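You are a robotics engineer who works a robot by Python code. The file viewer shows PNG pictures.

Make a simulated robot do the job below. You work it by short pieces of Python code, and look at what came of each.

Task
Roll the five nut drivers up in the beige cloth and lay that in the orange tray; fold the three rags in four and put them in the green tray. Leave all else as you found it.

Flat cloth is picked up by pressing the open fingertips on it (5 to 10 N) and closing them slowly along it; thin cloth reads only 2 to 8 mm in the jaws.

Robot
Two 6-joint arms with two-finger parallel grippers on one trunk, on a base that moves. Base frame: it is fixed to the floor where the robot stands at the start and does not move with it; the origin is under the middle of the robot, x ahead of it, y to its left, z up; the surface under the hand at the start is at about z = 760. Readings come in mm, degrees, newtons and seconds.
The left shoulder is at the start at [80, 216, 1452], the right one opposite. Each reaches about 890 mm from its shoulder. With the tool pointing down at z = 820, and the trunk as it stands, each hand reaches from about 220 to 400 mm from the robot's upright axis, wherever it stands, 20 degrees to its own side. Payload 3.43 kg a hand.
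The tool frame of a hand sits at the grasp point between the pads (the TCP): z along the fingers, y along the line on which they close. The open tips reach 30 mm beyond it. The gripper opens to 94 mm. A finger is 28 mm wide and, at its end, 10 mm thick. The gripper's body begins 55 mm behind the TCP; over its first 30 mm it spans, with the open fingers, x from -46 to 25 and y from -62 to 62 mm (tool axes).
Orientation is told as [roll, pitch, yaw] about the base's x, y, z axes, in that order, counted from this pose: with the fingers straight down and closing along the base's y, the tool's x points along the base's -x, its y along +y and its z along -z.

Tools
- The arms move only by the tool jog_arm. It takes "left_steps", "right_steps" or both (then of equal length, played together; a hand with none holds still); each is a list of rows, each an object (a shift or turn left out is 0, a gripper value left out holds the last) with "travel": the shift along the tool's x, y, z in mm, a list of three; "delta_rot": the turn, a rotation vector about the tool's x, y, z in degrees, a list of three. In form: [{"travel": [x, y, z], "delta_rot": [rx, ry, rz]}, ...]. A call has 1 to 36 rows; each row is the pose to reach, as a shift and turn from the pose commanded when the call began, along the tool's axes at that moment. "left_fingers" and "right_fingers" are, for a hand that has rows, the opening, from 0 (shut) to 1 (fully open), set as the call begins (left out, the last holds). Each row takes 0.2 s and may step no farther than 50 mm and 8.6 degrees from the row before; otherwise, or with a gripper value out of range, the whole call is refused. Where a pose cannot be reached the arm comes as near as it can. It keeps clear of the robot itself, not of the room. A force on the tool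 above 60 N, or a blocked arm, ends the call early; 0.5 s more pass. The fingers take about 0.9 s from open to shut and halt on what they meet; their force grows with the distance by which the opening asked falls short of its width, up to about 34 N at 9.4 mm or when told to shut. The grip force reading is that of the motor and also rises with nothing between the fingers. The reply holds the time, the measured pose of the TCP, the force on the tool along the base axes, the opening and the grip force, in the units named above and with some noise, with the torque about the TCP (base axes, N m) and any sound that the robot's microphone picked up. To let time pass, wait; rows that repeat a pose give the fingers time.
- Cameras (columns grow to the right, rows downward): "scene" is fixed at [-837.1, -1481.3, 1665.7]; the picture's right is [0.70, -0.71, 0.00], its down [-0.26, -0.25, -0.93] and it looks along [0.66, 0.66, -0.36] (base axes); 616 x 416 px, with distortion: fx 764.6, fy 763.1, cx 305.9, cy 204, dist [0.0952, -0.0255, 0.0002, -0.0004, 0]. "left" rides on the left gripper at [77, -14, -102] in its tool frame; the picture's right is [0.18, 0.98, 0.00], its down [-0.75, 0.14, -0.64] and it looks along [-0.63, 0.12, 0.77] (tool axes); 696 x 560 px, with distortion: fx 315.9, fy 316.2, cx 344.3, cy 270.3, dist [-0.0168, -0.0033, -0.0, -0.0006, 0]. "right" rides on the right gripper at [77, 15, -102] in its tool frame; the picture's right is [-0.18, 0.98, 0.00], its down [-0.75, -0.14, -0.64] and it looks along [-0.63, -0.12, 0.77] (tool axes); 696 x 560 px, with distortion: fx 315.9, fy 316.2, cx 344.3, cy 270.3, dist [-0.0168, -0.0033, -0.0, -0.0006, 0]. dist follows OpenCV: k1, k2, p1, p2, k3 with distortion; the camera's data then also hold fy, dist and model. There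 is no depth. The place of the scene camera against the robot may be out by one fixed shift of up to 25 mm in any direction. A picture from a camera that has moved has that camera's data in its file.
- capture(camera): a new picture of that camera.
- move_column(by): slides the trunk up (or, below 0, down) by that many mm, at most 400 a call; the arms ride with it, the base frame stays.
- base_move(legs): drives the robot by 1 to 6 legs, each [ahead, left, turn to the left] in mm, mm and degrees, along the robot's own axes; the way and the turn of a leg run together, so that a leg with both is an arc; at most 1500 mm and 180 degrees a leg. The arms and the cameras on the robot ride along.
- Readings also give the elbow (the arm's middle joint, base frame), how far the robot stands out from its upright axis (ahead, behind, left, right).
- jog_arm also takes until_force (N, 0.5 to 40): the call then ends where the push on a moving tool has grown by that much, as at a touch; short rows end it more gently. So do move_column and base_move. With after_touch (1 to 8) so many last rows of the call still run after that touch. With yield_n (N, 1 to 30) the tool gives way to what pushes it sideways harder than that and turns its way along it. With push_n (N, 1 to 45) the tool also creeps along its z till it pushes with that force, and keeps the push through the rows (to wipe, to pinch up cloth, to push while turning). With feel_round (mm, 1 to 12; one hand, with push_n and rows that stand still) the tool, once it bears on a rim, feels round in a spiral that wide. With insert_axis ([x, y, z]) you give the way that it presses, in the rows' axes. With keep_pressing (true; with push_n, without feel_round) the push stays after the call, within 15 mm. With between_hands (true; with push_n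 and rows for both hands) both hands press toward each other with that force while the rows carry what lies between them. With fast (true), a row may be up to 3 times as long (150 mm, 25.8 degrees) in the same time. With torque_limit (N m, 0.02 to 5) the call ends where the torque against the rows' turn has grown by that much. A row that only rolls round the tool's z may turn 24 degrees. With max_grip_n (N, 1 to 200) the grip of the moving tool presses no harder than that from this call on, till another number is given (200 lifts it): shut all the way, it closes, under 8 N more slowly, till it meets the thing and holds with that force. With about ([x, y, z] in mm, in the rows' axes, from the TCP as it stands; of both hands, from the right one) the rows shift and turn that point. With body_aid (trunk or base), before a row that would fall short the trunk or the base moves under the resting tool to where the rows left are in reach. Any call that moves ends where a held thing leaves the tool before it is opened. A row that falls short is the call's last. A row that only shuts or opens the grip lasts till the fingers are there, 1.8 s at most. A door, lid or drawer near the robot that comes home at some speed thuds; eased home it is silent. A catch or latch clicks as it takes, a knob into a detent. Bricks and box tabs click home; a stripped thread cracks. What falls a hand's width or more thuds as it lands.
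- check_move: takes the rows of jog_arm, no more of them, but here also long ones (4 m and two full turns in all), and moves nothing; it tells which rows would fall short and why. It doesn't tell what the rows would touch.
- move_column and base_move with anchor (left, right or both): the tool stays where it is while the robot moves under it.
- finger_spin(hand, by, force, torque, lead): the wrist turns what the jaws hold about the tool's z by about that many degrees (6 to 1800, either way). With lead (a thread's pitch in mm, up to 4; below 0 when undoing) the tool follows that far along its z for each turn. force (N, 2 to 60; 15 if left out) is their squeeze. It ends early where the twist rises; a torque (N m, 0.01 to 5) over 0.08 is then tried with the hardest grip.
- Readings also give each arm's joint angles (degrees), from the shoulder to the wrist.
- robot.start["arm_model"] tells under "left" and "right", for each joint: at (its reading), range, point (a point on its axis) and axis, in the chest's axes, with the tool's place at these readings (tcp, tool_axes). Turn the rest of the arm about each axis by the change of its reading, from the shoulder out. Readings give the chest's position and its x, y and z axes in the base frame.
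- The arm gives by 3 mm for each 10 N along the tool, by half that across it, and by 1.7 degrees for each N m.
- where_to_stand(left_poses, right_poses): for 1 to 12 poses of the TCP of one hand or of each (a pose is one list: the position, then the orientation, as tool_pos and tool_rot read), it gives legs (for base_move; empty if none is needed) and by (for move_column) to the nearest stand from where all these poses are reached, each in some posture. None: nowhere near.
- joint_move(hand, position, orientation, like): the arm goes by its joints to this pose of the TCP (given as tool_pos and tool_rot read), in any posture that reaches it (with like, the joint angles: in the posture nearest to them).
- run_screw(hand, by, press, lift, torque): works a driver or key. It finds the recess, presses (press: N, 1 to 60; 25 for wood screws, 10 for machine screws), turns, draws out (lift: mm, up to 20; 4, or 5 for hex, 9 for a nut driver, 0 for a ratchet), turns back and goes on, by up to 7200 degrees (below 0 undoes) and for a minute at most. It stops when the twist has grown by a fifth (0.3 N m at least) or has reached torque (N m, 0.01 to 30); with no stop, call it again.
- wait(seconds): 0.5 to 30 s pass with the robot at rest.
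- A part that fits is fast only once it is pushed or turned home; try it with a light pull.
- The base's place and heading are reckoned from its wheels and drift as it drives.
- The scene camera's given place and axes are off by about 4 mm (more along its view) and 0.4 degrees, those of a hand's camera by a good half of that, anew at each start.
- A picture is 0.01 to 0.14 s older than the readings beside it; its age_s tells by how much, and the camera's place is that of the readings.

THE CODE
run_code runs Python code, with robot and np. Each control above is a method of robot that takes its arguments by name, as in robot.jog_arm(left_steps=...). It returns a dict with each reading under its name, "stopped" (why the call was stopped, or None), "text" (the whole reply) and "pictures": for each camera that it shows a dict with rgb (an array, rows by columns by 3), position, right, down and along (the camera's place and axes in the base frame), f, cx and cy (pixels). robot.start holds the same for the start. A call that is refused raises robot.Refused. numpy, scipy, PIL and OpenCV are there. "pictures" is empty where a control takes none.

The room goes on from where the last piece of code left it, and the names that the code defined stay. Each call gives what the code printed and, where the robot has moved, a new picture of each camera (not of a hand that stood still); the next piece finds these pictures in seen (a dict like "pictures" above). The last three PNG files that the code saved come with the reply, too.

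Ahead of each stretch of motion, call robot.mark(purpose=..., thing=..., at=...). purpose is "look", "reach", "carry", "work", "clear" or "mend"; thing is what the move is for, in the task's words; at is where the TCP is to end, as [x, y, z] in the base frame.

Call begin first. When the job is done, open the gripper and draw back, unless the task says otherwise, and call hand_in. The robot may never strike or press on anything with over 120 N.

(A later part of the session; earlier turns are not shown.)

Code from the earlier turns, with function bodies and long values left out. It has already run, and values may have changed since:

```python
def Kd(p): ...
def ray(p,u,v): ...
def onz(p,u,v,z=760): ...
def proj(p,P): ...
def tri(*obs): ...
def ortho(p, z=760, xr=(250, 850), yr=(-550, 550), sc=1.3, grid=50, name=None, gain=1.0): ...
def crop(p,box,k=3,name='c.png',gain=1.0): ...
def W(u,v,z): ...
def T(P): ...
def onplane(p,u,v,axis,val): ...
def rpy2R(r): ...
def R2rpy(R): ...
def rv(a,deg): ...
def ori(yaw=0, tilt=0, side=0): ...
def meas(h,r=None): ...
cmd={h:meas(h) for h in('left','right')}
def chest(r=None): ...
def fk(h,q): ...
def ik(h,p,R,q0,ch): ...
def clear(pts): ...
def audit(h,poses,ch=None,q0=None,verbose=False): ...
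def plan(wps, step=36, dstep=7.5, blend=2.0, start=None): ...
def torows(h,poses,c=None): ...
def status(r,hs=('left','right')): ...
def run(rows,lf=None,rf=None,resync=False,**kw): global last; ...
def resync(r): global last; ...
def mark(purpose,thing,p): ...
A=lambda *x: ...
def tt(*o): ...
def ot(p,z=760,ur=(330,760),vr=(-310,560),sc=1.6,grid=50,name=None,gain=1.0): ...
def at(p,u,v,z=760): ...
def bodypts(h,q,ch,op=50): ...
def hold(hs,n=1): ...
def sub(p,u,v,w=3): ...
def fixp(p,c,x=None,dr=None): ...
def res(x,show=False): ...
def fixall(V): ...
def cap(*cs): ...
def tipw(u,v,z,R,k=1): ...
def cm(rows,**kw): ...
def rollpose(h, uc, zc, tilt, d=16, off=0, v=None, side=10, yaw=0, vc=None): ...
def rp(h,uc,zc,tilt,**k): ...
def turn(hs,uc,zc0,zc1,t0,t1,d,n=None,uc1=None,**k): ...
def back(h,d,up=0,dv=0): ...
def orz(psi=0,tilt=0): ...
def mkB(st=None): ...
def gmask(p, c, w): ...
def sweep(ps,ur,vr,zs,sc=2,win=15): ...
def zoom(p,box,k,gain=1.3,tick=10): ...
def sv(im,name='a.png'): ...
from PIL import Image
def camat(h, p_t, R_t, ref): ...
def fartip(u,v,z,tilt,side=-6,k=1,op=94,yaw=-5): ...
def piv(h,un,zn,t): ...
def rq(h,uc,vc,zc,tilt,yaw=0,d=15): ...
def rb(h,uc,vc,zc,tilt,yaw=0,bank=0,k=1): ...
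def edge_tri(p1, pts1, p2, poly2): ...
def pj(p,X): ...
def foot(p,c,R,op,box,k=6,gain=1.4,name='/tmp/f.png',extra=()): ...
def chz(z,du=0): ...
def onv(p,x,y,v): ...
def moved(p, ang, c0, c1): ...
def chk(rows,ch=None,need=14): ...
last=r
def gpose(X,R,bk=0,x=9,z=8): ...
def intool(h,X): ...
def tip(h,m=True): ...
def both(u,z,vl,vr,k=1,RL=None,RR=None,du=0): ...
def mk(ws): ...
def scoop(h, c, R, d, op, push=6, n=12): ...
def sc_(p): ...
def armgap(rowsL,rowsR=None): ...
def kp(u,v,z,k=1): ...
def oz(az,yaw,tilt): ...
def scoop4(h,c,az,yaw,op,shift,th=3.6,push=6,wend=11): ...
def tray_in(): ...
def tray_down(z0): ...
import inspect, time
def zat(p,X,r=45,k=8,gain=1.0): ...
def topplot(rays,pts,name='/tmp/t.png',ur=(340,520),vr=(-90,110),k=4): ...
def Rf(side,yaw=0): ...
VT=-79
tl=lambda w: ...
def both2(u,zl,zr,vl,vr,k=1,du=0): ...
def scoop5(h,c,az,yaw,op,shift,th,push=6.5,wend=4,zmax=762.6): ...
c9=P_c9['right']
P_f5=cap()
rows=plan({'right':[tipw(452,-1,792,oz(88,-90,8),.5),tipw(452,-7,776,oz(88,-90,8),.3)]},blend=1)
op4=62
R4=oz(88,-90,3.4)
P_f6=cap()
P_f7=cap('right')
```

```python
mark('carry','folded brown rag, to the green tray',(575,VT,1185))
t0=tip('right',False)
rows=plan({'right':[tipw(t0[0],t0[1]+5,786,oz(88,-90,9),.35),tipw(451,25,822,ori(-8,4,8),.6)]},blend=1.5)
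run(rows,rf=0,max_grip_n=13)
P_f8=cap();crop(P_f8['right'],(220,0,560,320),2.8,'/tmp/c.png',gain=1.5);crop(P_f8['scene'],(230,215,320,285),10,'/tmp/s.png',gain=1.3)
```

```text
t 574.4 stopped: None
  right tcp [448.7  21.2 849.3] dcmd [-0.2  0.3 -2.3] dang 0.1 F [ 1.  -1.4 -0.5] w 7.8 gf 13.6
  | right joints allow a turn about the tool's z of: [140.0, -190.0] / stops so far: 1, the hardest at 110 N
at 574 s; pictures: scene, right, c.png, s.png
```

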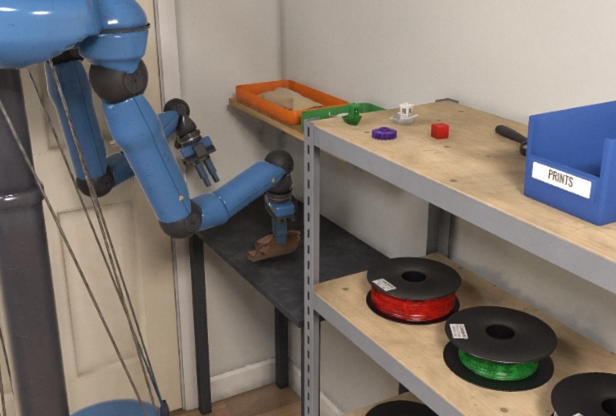

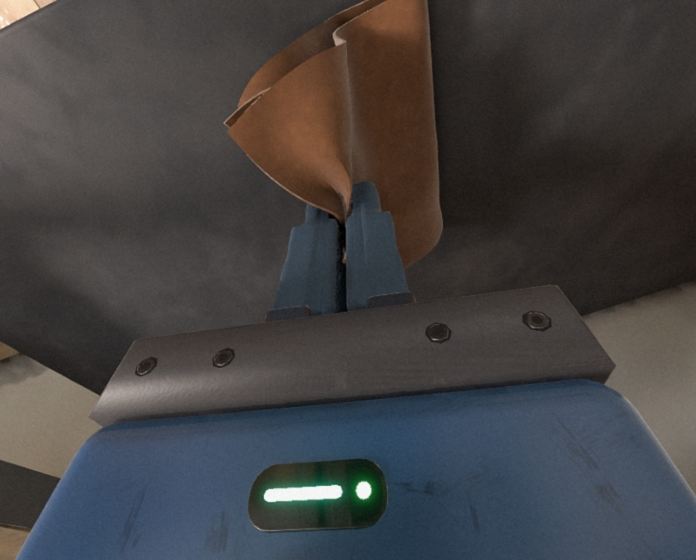

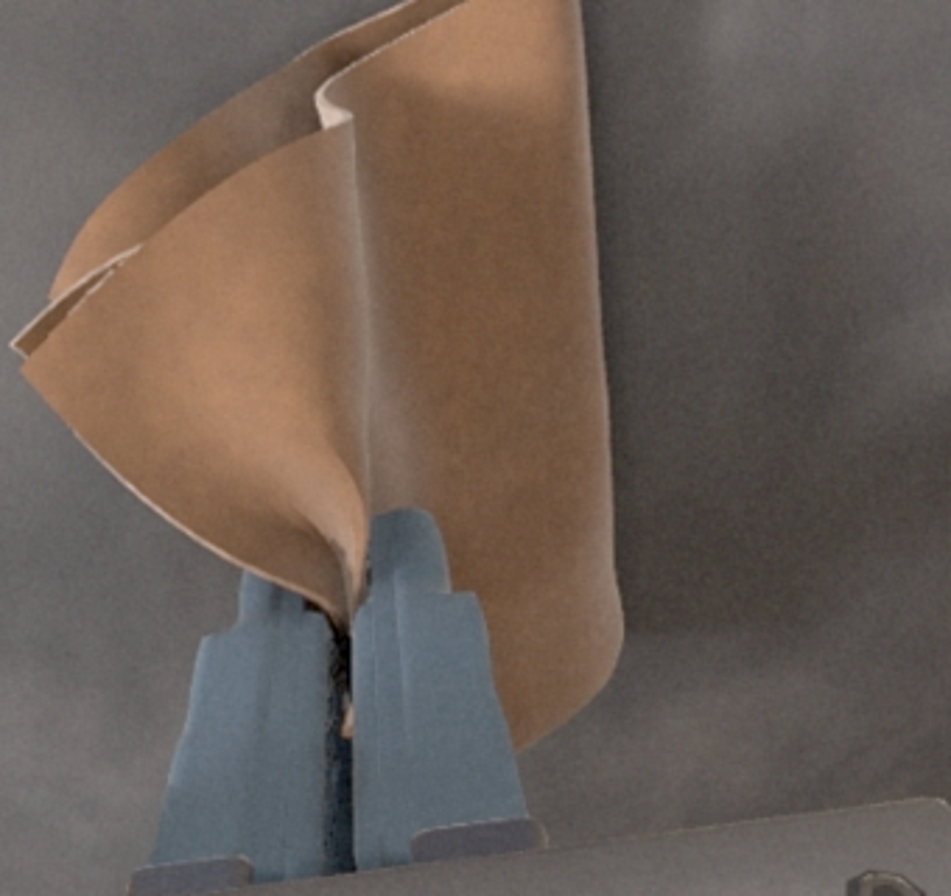

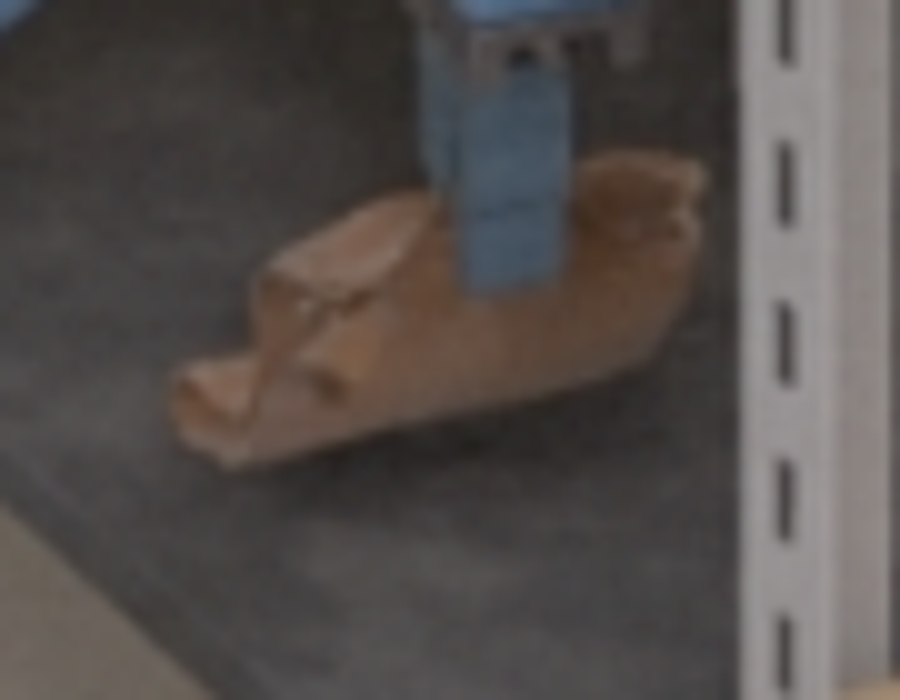

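```python
cmd['right']=meas('right')
rows=plan({'right':[tipw(446,28,860,ori(-30,12,5),.7),tipw(436,-20,902,ori(-90,30,0))]},blend=2)
if chk(rows) and cm(rows):
    r=run(rows)
    if r['right_grip_width']>4 and not r['stopped']:
        r=robot.move_column(by=165);resync(r)
        P_h0=cap('right')
        rows=plan({'right':[tipw(425,-50,1200,ori(-90,43,0)),tipw(465,VT,1296,ori(-90,47,0)),tipw(570,VT,1294,ori(-90,40,0)),tipw(640,VT,1272,ori(-90,35,0),.7)]},blend=2.5)
        if chk(rows) and cm(rows) and r['right_grip_width']>4:
            run(rows)
            P_h1=cap();crop(P_h1['scene'],(280,40,420,150),6,'/tmp/s.png')
```

```text
right rows 15 ikerr 0.0 limit margin(deg,joint,row) ((14.0), 5, 4) maxdq 7 {'shelf': 51} qend [-19.4  -0.8   0.  120.9  -9.5 -91.6 106.5]
every row is in reach
t 577.8 stopped: None
  right tcp [420.7 -20.4 927.5] dcmd [-0.3 -0.4 -0.5] dang 0.2 F [0.  0.2 0.3] w 7.2 gf 11.0
  | right joints allow a turn about the tool's z of: [60.0, -270.0] / stops so far: 1, the hardest at 110 N
t 580.4 stopped: None
  left tcp [ 391.1  345.7 1090.6] dcmd [0. 0. 0.] dang 0.0 F [-3.  -0.3  1.8] w 16.8 gf 0.0
  right tcp [ 420.9  -19.7 1092.4] dcmd [0. 0. 0.] dang 0.0 F [ 1.4 -0.7  1.1] w 7.2 gf 11.0
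  | stops so far: 1, the hardest at 110 N
  base [-64.4  88. ] -15.3 chest [ -67.3   89.  1505.2]
right rows 16 ikerr 0.0 limit margin(deg,joint,row) ((2.3), 5, 8) maxdq 7 {} qend [  -5.8   39.6    0.    99.3   -3.3 -104.    93.8]
every row is in reach
t 584.4 stopped: None
  right tcp [ 622.9  -78.4 1297.3] dcmd [0.1 0.6 0.7] dang 0.3 F [ 1.  -1.   0.1] w 7.0 gf 10.5
  | right joints allow a turn about the tool's z of: [70.0, -260.0] / stops so far: 1, the hardest at 110 N
at 584 s; pictures: scene, right, left, s.png
```

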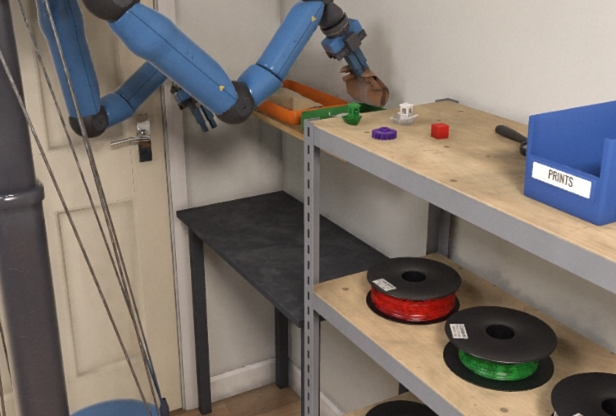

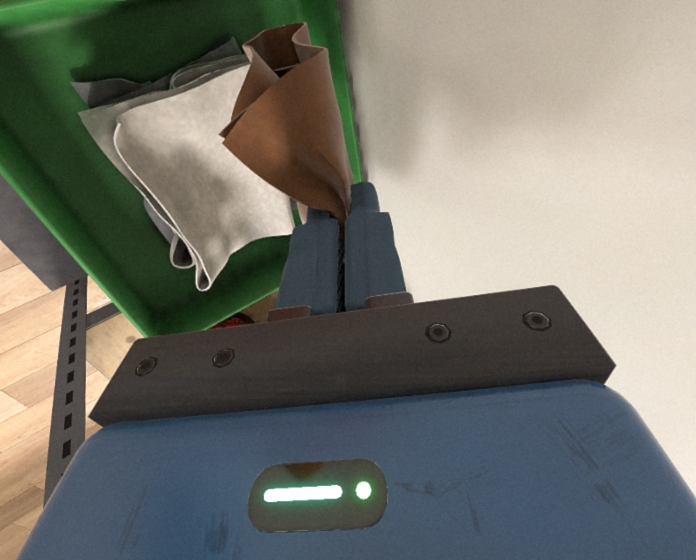

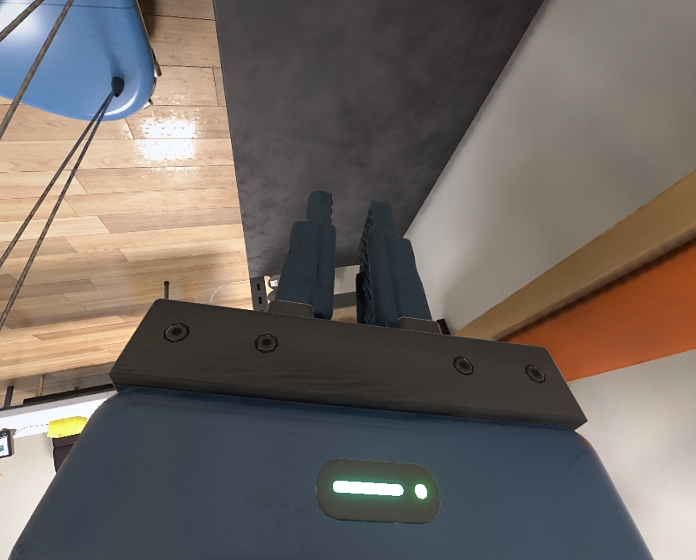

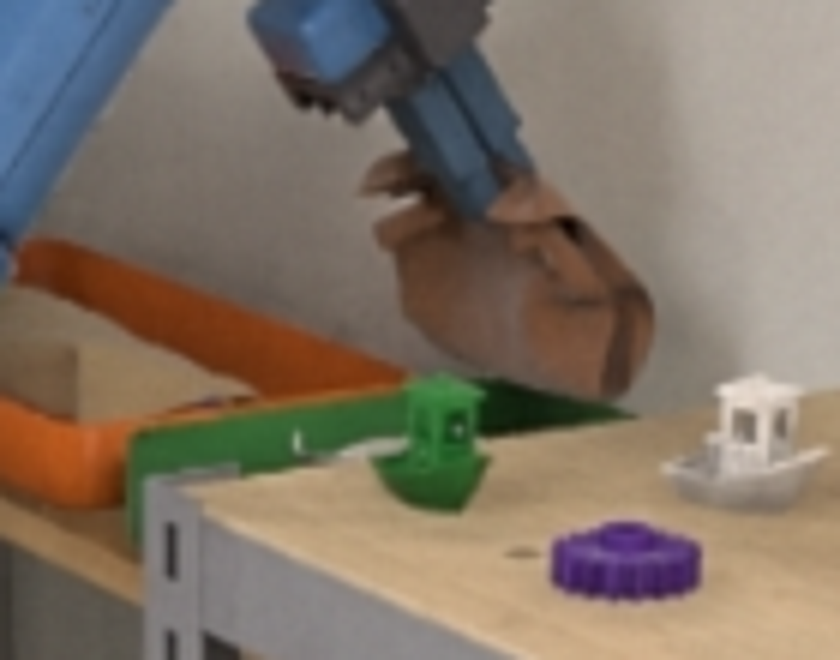

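```python
h1=P_h1['right']
sv(zoom(h1,(60,10,380,310),3,1.3),'/tmp/a.png')
for n,a,b in [('white L2 corner',(193,80),(78.5,112.5)),('top corner',(242.5,88),(122,123.5)),('grey corner',(182,51.5),(72,83)),('grey fold',(327,12.5),(233,37))]:
    print(n,tt((c9,*a),(h1,*b)))
print('brown bottom near', [onv(h1,x,y,-12).round() for x,y in[(244,40),(275,27),(305,23),(328,50)]])
print('brown bottom far',[onv(P_h1['scene'],x,y,-145).round() for x,y in[(381,107),(388,95)]])
```

```text
white L2 corner (array([ 555.3,  -19.3, 1138.8]), [0.1, 0.0])
top corner (array([ 572.8,  -27.8, 1167.8]), [0.3, 0.2])
grey corner (array([ 559.8,   -5.3, 1121.1]), [0.6, 0.6])
grey fold (array([ 660. ,   -4.4, 1131.9]), [0.5, 0.6])
brown bottom near [array([784., -12., 805.]), array([1519.,  -12., -680.]), array([980., -12., 653.]), array([ 634.,  -12., 1291.])]
brown bottom far [array([ 649., -145., 1204.]), array([ 669., -145., 1231.])]
at 584 s; pictures: a.png
```

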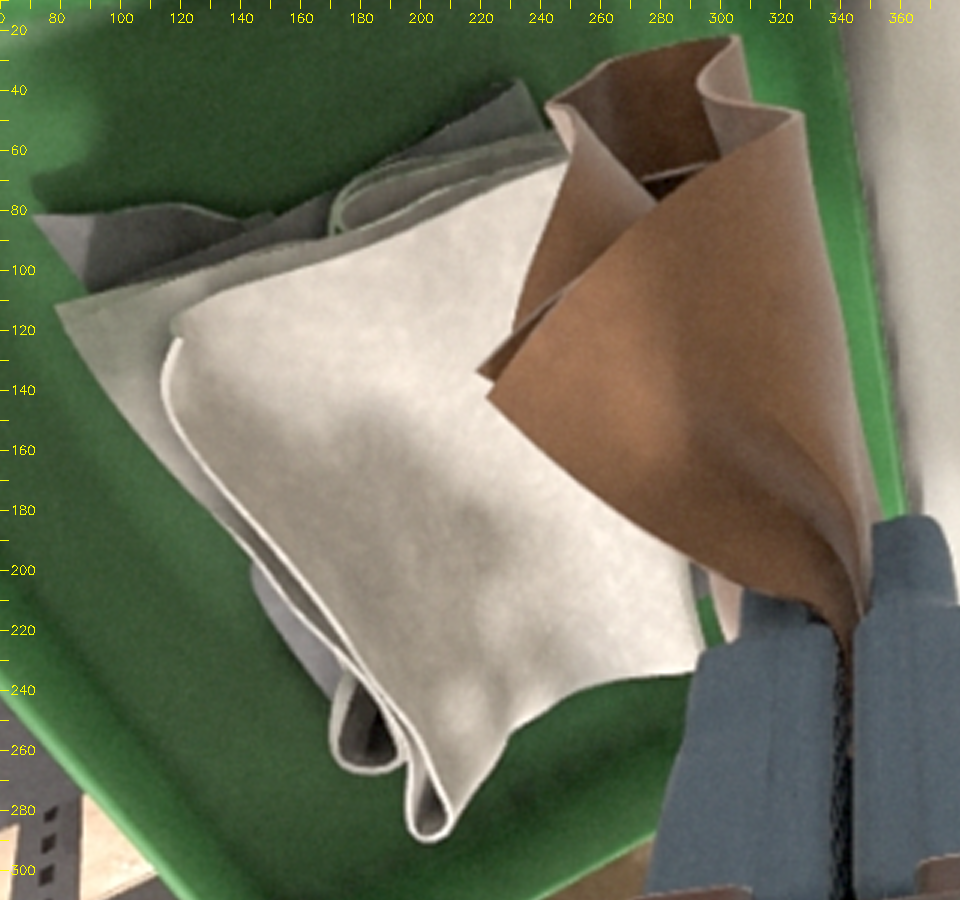

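```python
VT=-80
path=[(650,1255,35),(660,1236,34),(662,1222,33),(654,1206,31),(640,1190,29),(626,1177,27),(617,1168,26),(611,1160,25),(608,1153,24)]
rows={'right':[tipw(u,VT,z,ori(-90,t,0))[:2] for u,z,t in path]}
if chk(rows,need=5) and cm(rows):
    run({'right':rows['right'][:6]})
    run({'right':rows['right'][6:]},until_force=7)
    P_h2=cap('right');print(tip('right'))
```

```text
right rows 9 ikerr 0.0 limit margin(deg,joint,row) ((14.0), 5, 8) maxdq 4 {'gtray': 44} qend [  -5.6   31.7    0.    93.3   -2.2 -101.    94.5]
every row is in reach
t 586.1 stopped: None
  right tcp [ 612.5  -80.1 1204.8] dcmd [ 0.1 -0.1  1.1] dang 0.2 F [ 0.6 -1.3  1.2] w 7.0 gf 10.9
  | right joints allow a turn about the tool's z of: [70.0, -260.0] / stops so far: 1, the hardest at 110 N
t 587.8 stopped: None
  right tcp [ 596.5  -79.8 1181.2] dcmd [0.7 0.2 0.8] dang 0.3 F [ 1.5 -1.2  1.1] w 7.0 gf 10.2
  | right joints allow a turn about the tool's z of: [70.0, -260.0] / stops so far: 1, the hardest at 110 N
[ 608.7  -79.8 1153.8]
at 588 s; pictures: scene, right
```

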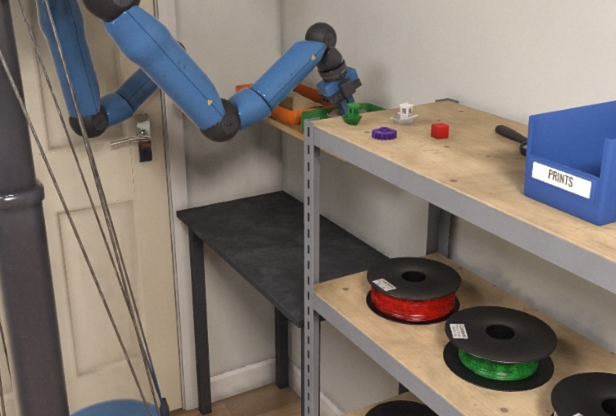

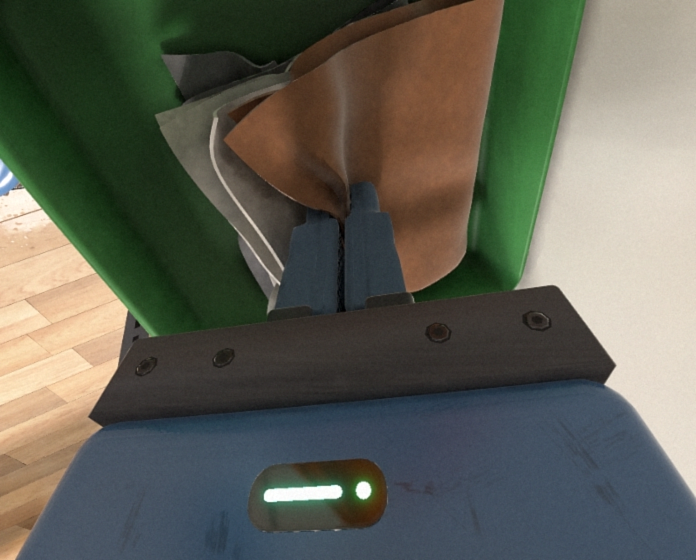

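```python
rel={'right':[tipw(u,VT,z,ori(-90,t,0))[:2] for u,z,t in[(605,1154,23),(599,1155,21),(592,1155,19.5),(586,1155,18.5),(580,1155,18.5),(575,1156,18.5)]]}
up=plan({'right':[tipw(573,VT,1185,ori(-90,24,0),.6),tipw(585,VT,1235,ori(-90,32,0))]},blend=1.5,start={'right':rel['right'][-1]})
rows={'right':rel['right']+up['right']}
if chk(rows,need=5) and cm(rows):
    mark('clear','brown rag in the green tray',(569,VT,1260))
    r=run(rel,rf=50,max_grip_n=200,until_force=9)
    up=plan({'right':[tipw(tip('right')[0]-1,VT,1185,ori(-90,24,0),.6),tipw(585,VT,1235,ori(-90,32,0))]},blend=1.5)
    run(up)
    time.sleep(1)
    P_h3=cap()
    ot(P_h3['right'],z=1158,ur=(500,740),vr=(-200,50),sc=3.5,grid=25,name='/tmp/o.png',gain=1.3)
    sv(zoom(P_h3['scene'],(310,80,400,130),11,1.0),'/tmp/b.png')
```

```text
right rows 11 ikerr 0.0 limit margin(deg,joint,row) ((5.6), 5, 6) maxdq 4 {'gtray': 45} qend [  -6.2   31.2    0.   108.9   -3.3 -108.2   94. ]
every row is in reach
t 589.6 stopped: None
  right tcp [ 565.5  -79.7 1185.3] dcmd [0.  0.3 0.9] dang 0.4 F [-0.1 -1.2 -1.4] w 49.6 gf 0.0
  | right joints allow a turn about the tool's z of: [70.0, -260.0] / stops so far: 1, the hardest at 110 N
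t 591.0 stopped: None
  right tcp [ 568.5  -79.8 1260.7] dcmd [-0.6  0.2  0.3] dang 0.4 F [ 1.2 -1.1 -0.7] w 49.6 gf 0.1
  | right joints allow a turn about the tool's z of: [70.0, -260.0] / stops so far: 1, the hardest at 110 N
at 591 s; pictures: scene, right, o.png, b.png
```

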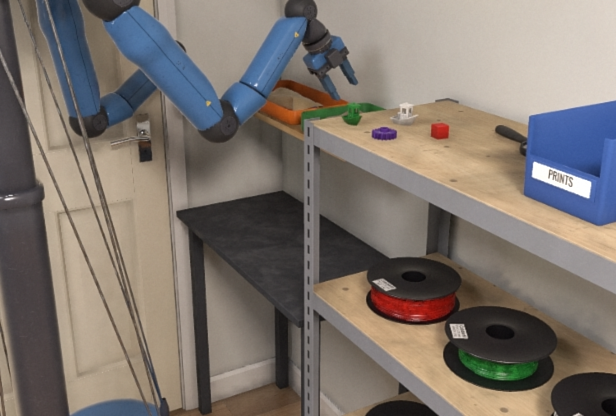

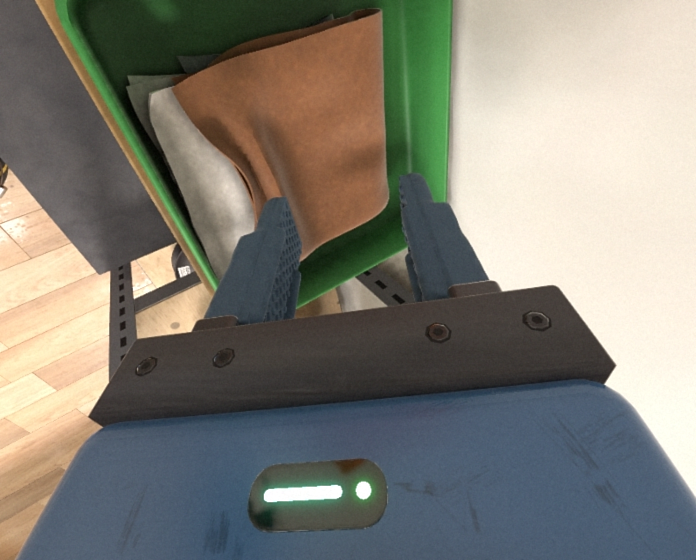

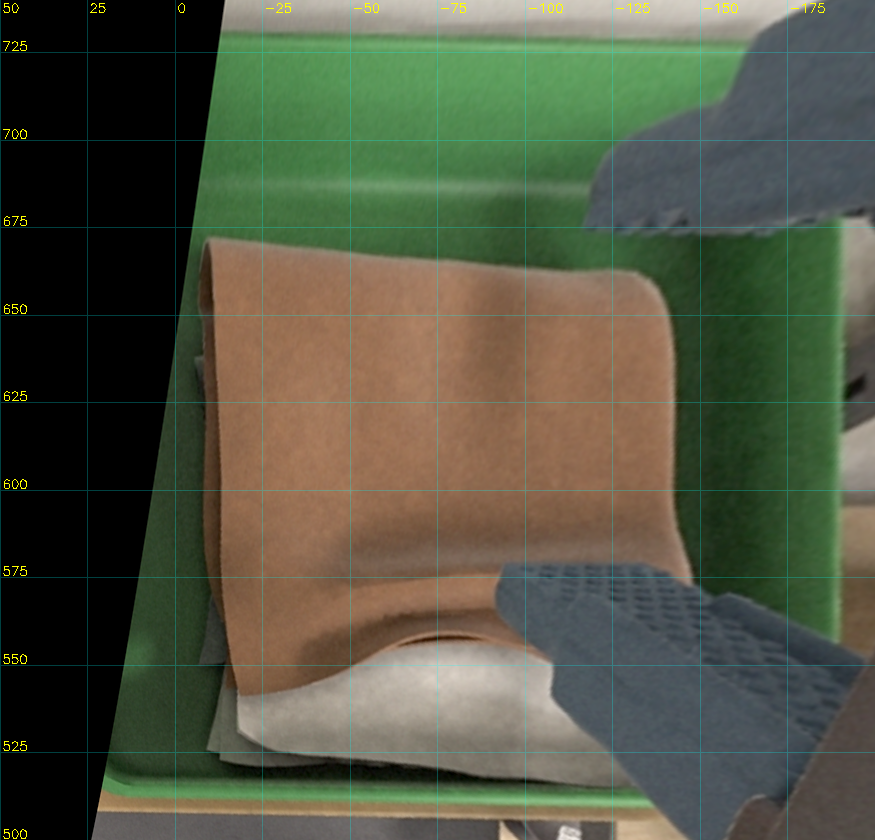

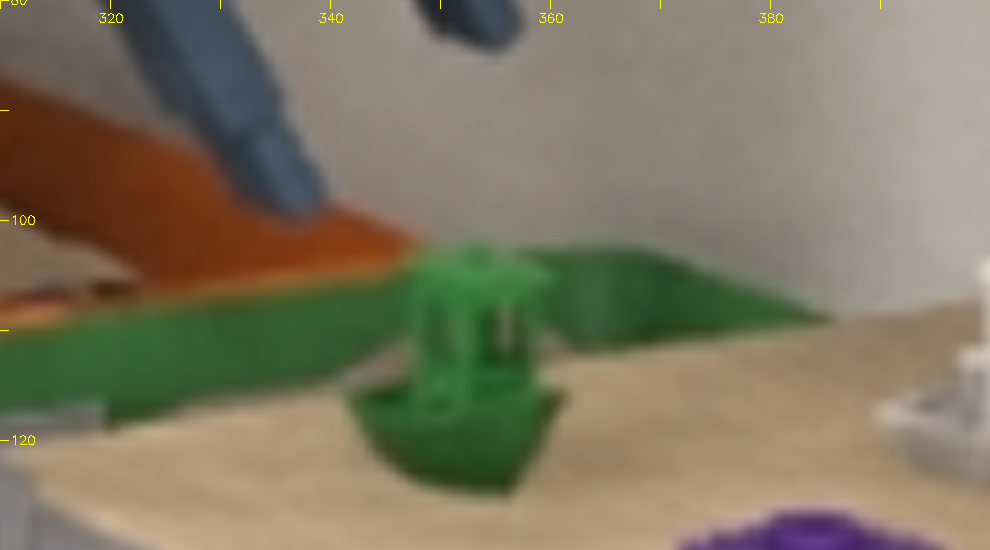

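```python
h3=P_h3['right']
sv(zoom(h3,(110,0,400,150),4,1.8),'/tmp/a.png');sv(zoom(h3,(130,100,330,320),4,1.4),'/tmp/b.png')
print(T(h3['position']))
```

```text
[ 524.7   -4.6 1353.7]
at 591 s; pictures: a.png, b.png
```

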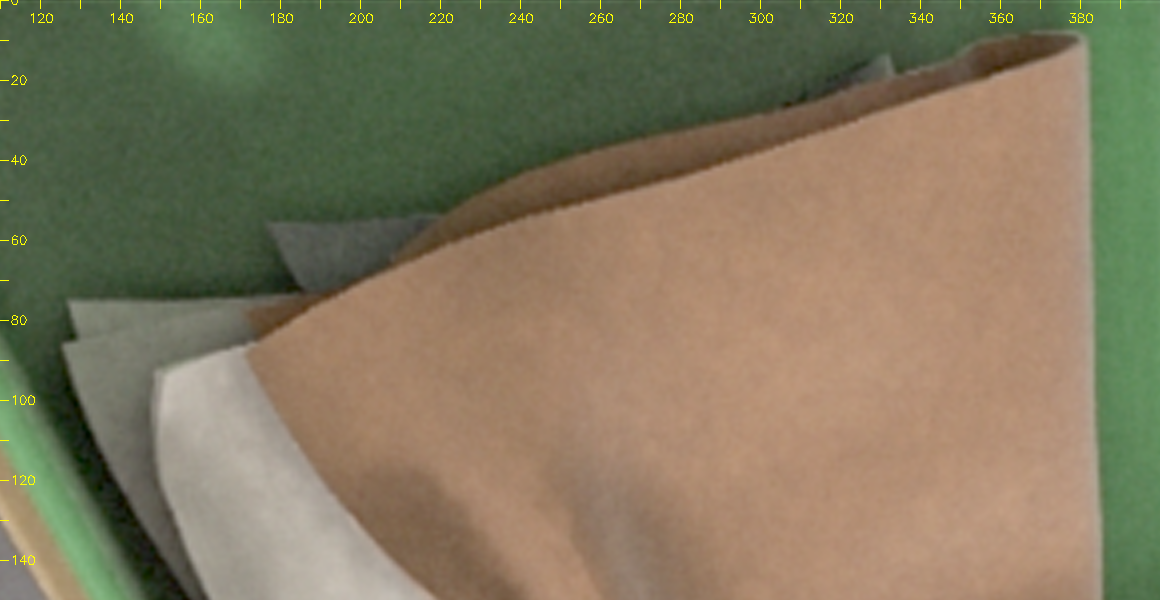

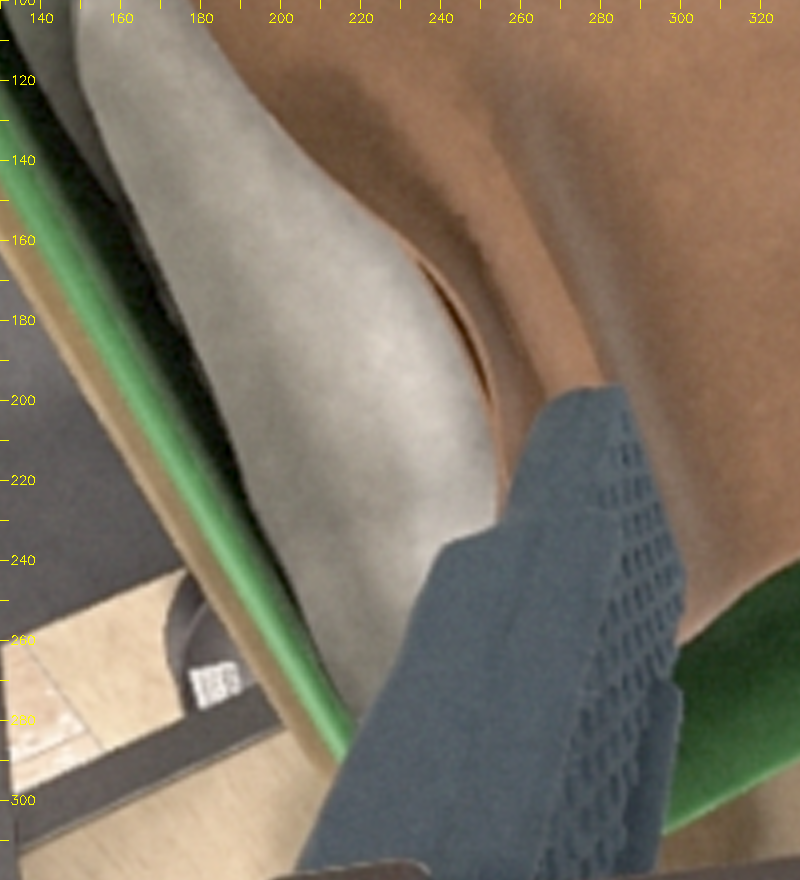

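```python
rows=plan({'right':[tipw(612,0,1228,ori(-90,30,-14))]},blend=1.5)
if chk(rows) and cm(rows):
    mark('look','folded rags in the green tray',(597,7,1253))
    run(rows,rf=0,max_grip_n=10)
    P_h4=cap('right');h4=P_h4['right']
    x,y=pj(h4,A(600,-15,1145))[0];print(x,y)
    sv(zoom(h4,(int(x-130),int(y-70),int(x+130),int(y+110)),5,1.7),'/tmp/a.png')
```

```text
right rows 5 ikerr 0.0 limit margin(deg,joint,row) ((7.0), 5, 0) maxdq 7 {} qend [ -20.9   38.8    0.    92.   -24.4 -105.7  102.5]
every row is in reach
t 592.7 stopped: None
  right tcp [ 597.2    7.4 1253.7] dcmd [-0.2  0.2  0.5] dang 0.2 F [ 1.2 -2.6  0.2] w 28.7 gf 0.1
  | right joints allow a turn about the tool's z of: [70.0, -270.0] / stops so far: 1, the hardest at 110 N
270.3003809273349 172.95181928636765
at 593 s; pictures: scene, right, a.png
```

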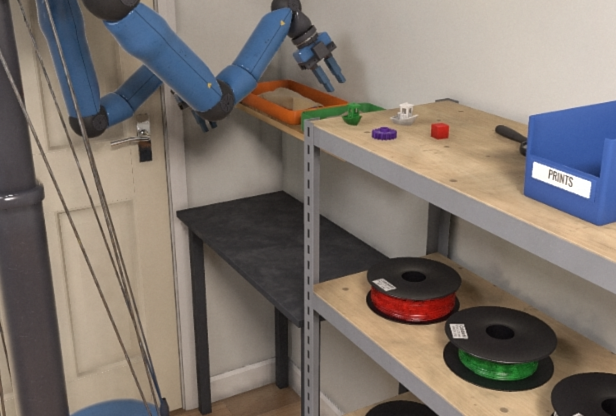

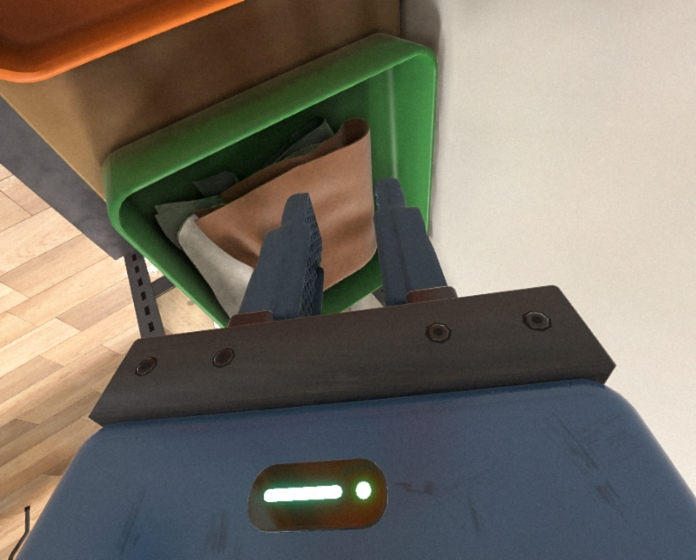

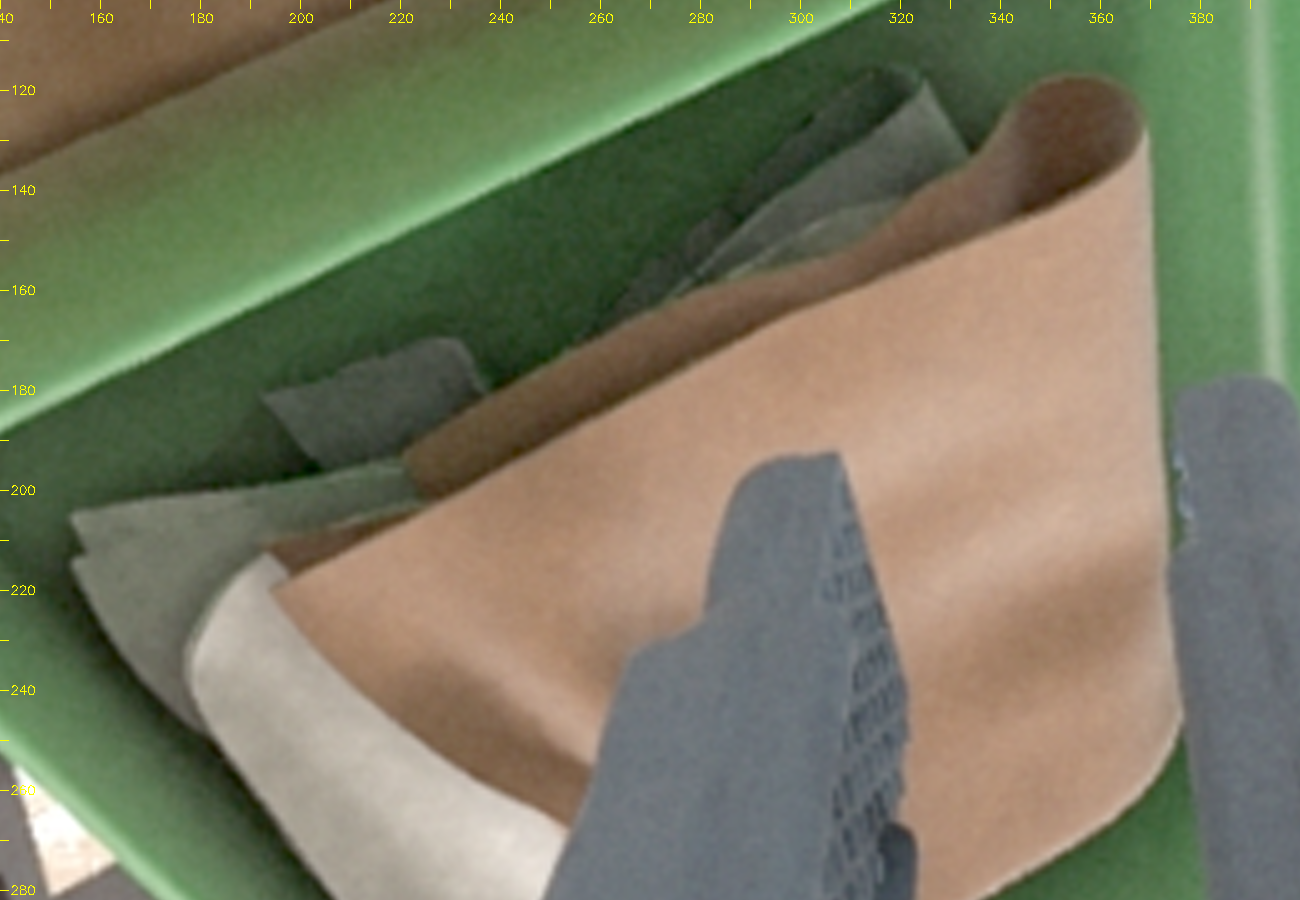

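```python
time.sleep(2)
P_h5=cap('right');h5=P_h5['right']
sv(zoom(h5,(130,100,400,340),4,1.6),'/tmp/a.png')
for n,a,b in [('brown L4',(171,88),(194,220)),('brown L3',(171,77),(192,212)),('brown fold top',(381,12),(369,129)),('white L2',(126.5,75),(154,205)),('white L3',(125,86),(154,215)),('grey corner',(177,56),(192,181)),('grey fold',(332,13.5),(324,119))]:
    print(n,tt((h3,*a),(h4,*b)))
for X,e in edge_tri(h4,[(221,194),(240,180),(270,163),(300,155),(330,138)],h3,[(208,66),(225,50),(250,40),(280,32),(310,26),(335,18),(352,13),(360,9)]): print('brown L1',X,e)
for X,e in edge_tri(h4,[(205,235),(220,248),(240,261),(253,268)],h3,[(171,88),(185,112),(205,136),(230,159),(245,177),(253,200),(255,225)]): print('brown edge',X,e)
for X,e in edge_tri(h4,[(177,236),(182,252),(195,268),(206,281)],h3,[(149,94),(148,112),(155,135),(170,170),(183,200),(192,225),(205,252),(220,280)]): print('white edge',X,e)
```

```text
brown L4 (array([ 542.6,  -19.6, 1143.2]), [0.1, 0.1])
brown L3 (array([ 544.8,  -15. , 1141.8]), [0.5, 0.5])
brown fold top (array([ 669.2,  -10.4, 1161.3]), [0.2, 0.1])
white L2 (array([ 525.9,   -9.8, 1122.3]), [0.3, 0.2])
white L3 (array([ 522.4,  -14.1, 1125.4]), [0.0, 0.0])
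grey corner (array([ 554.6,   -7.4, 1122.5]), [0.3, 0.2])
grey fold (array([ 651.9,   -5.8, 1133.3]), [0.3, 0.3])
brown L1 [ 565.8  -14.9 1139.5] 0.1
brown L1 [ 580.6   -9.5 1144.6] 0.3
brown L1 [ 602.5   -8.3 1145.6] 0.4
brown L1 [ 620.9   -8.7 1152.8] 0.3
brown L1 [ 644.1   -8.  1153.2] 0.2
brown edge [ 543.   -28.6 1150.2] 0.2
brown edge [ 545.9  -40.5 1154.4] 0.0
brown edge [ 551.9  -54.3 1160.4] 0.0
brown edge [ 556.3  -65.8 1161.3] 0.2
white edge [ 527.4  -25.9 1140.3] 0.0
white edge [ 527.6  -23.1 1161.1] 0.0
white edge [ 522.7  -52.1 1145.6] 0.1
white edge [ 520.8  -72.3 1141. ] 0.1
at 594 s; pictures: a.png
```

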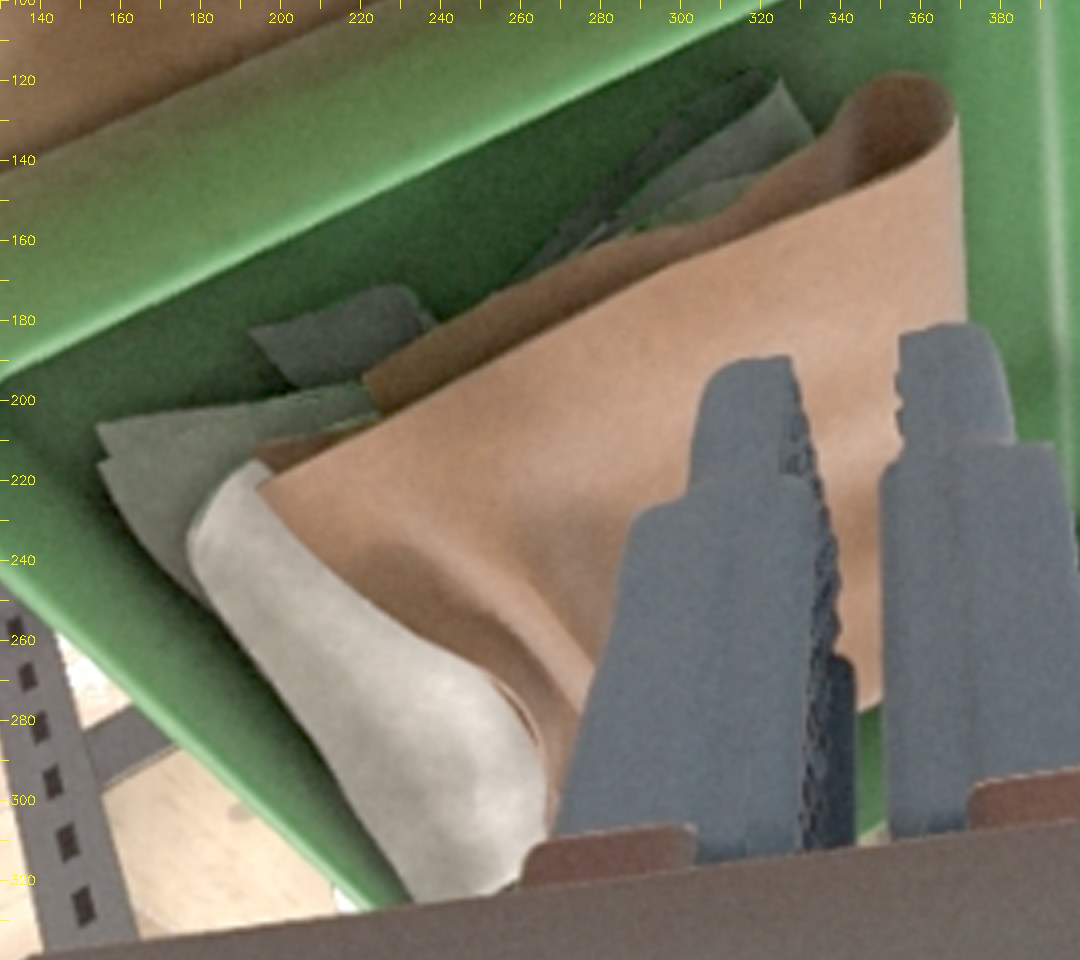

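```python
rows=plan({'right':[tipw(540,-35,1258,ori(-90,38,-6)),tipw(440,-70,1255,ori(-90,52,0))]},blend=2)
if chk(rows) and cm(rows):
    mark('clear','green tray with the folded rags',(416,-70,1273))
    run(rows,rf=70,max_grip_n=200)
    P_z=cap()
    sv(zoom(P_z['right'],(150,0,500,300),3,1.5),'/tmp/a.png')
    sv(zoom(P_z['scene'],(220,60,400,150),6,1.1),'/tmp/b.png')
    s0=robot.start['pictures']['scene']['rgb']
    Image.fromarray(np.vstack([s0,P_z['scene']['rgb']])).resize((924,1248),Image.BICUBIC).save('/tmp/c.png')
```

```text
right rows 8 ikerr 0.0 limit margin(deg,joint,row) ((0.8), 3, 7) maxdq 10 {} qend [-13.5   3.1   0.  146.2 -10.5 -97.9  96.8]
every row is in reach
t 596.1 stopped: None
  right tcp [ 416.7  -69.9 1274.5] dcmd [0.3 0.1 1. ] dang 0.2 F [ 0.5 -0.1  0.5] w 69.9 gf 0.0
  | right joints allow a turn about the tool's z of: [70.0, -260.0] / stops so far: 1, the hardest at 110 N
at 596 s; pictures: scene, right, a.png, b.png, c.png
```

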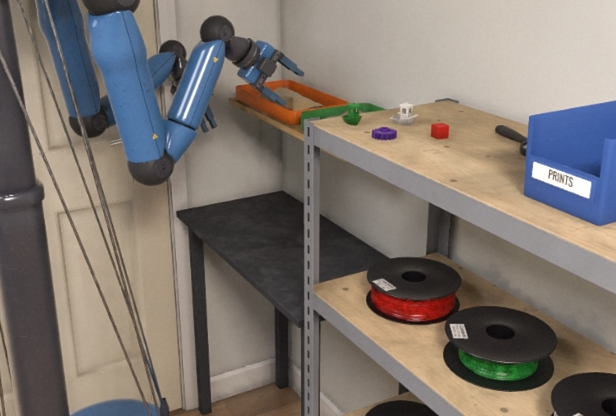

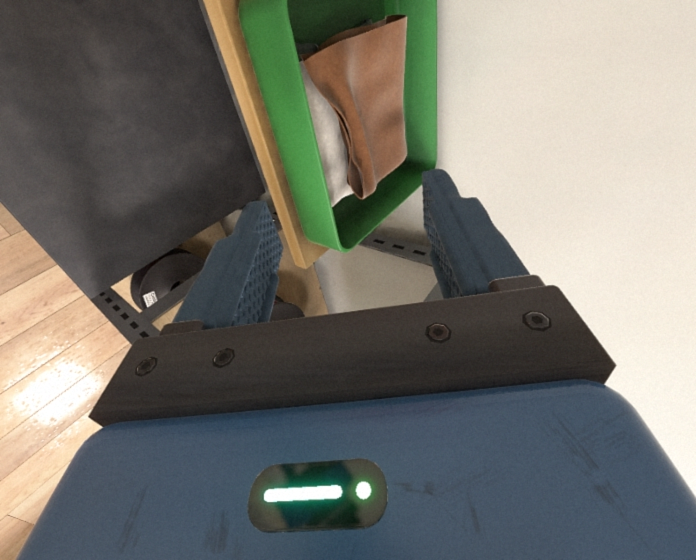

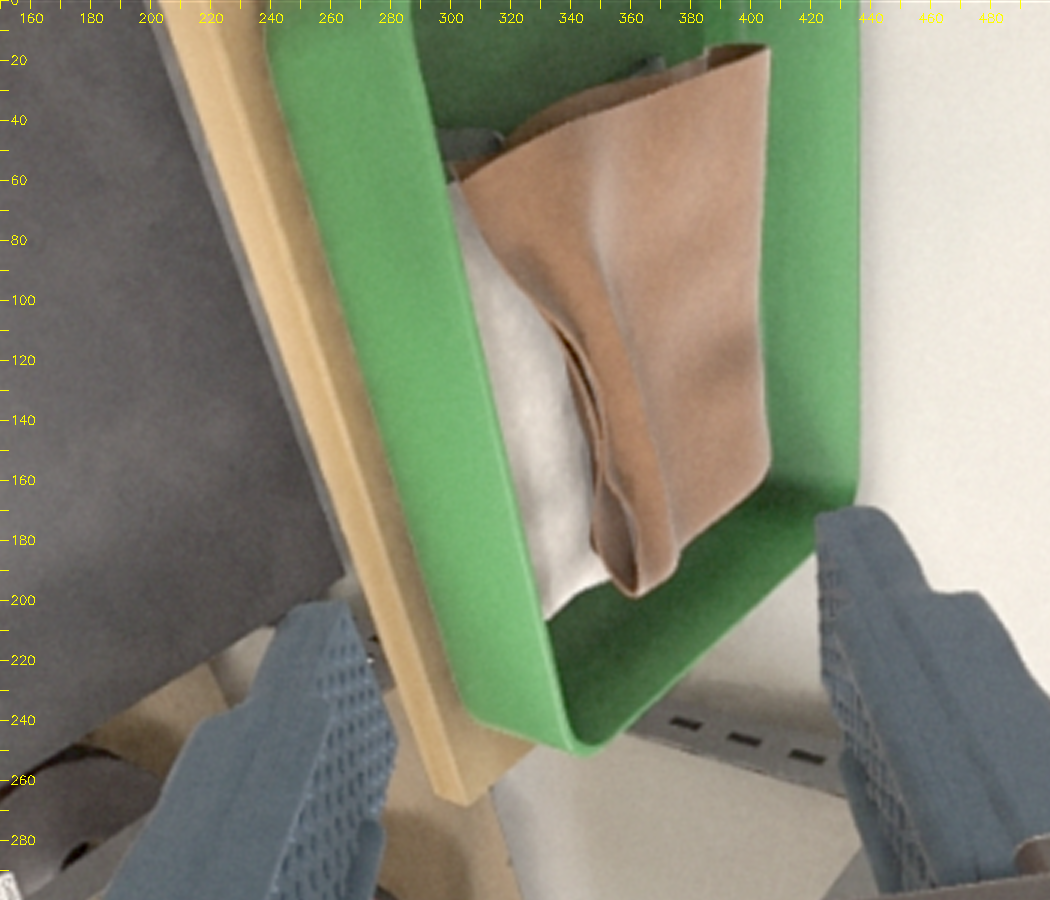

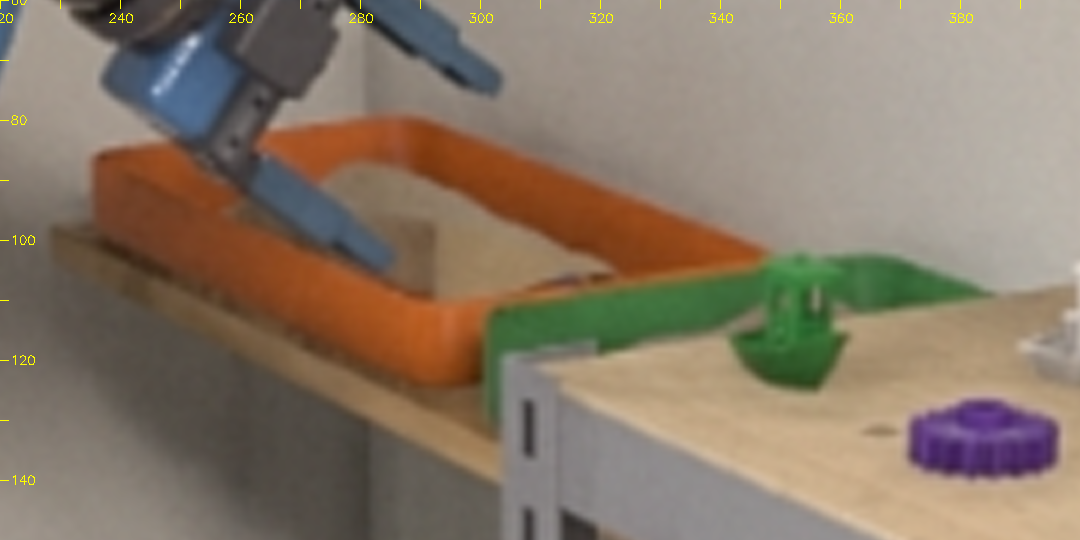

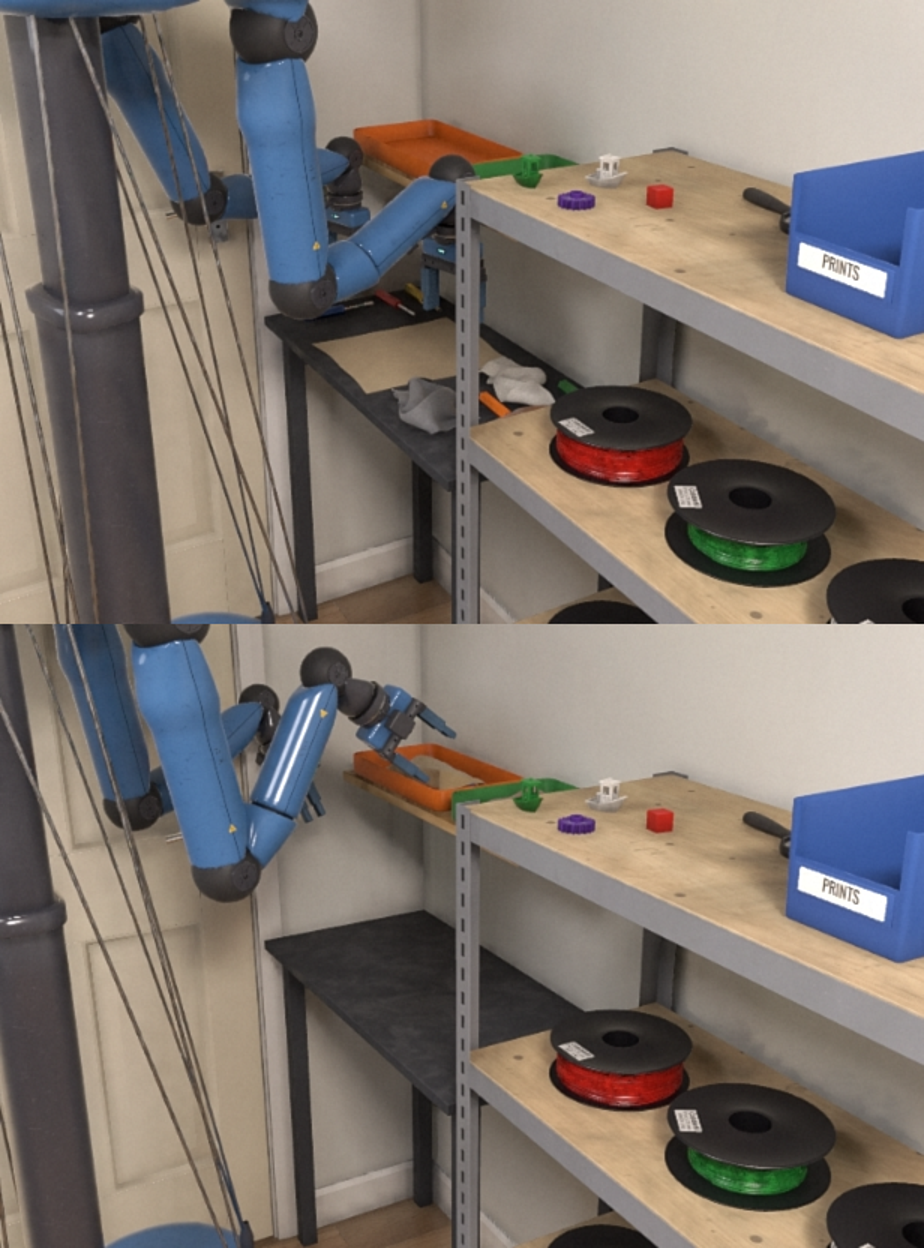

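```python
pz=P_z['right']
for v in(-135,-142,-150): print(v,[onv(pz,x,y,v).round() for x,y in[(362,198),(347,182),(375,190),(377,182),(406,157)]])
for X,e in edge_tri(pz,[(320,92),(333,104),(343,115),(349,132)],h3,[(171,88),(185,112),(205,136),(230,159),(245,177),(253,200),(255,225)]): print('brown edge',X,e)
print('rim',tt((pz,345,250),(h1,150,338)) )
print(last['left_grip_width'],last['right_grip_width'],tip('left'),tip('right'))
```

```text
-135 [array([ 551., -135., 1172.]), array([ 575., -135., 1135.]), array([ 569., -135., 1175.]), array([ 584., -135., 1167.]), array([ 646., -135., 1165.])]
-142 [array([ 562., -142., 1163.]), array([ 586., -142., 1125.]), array([ 580., -142., 1166.]), array([ 596., -142., 1158.]), array([ 661., -142., 1156.])]
-150 [array([ 573., -150., 1153.]), array([ 599., -150., 1112.]), array([ 593., -150., 1156.]), array([ 609., -150., 1148.]), array([ 678., -150., 1145.])]
brown edge [ 546.8  -42.5 1151.1] 0.2
brown edge [ 551.1  -52.6 1158.3] 0.0
brown edge [ 555.   -62.2 1163.3] 0.1
brown edge [ 557.1  -76.5 1164.7] 0.1
rim (array([ 512.1, -164.2, 1171.4]), [5.0, 6.4])
16.8 69.9 [ 400.2  335.1 1064.1] [ 440.4  -69.9 1256.1]
at 596 s; pictures: none, as the robot has not moved
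```

Request:
hand_in()

```text
Handed in.
```

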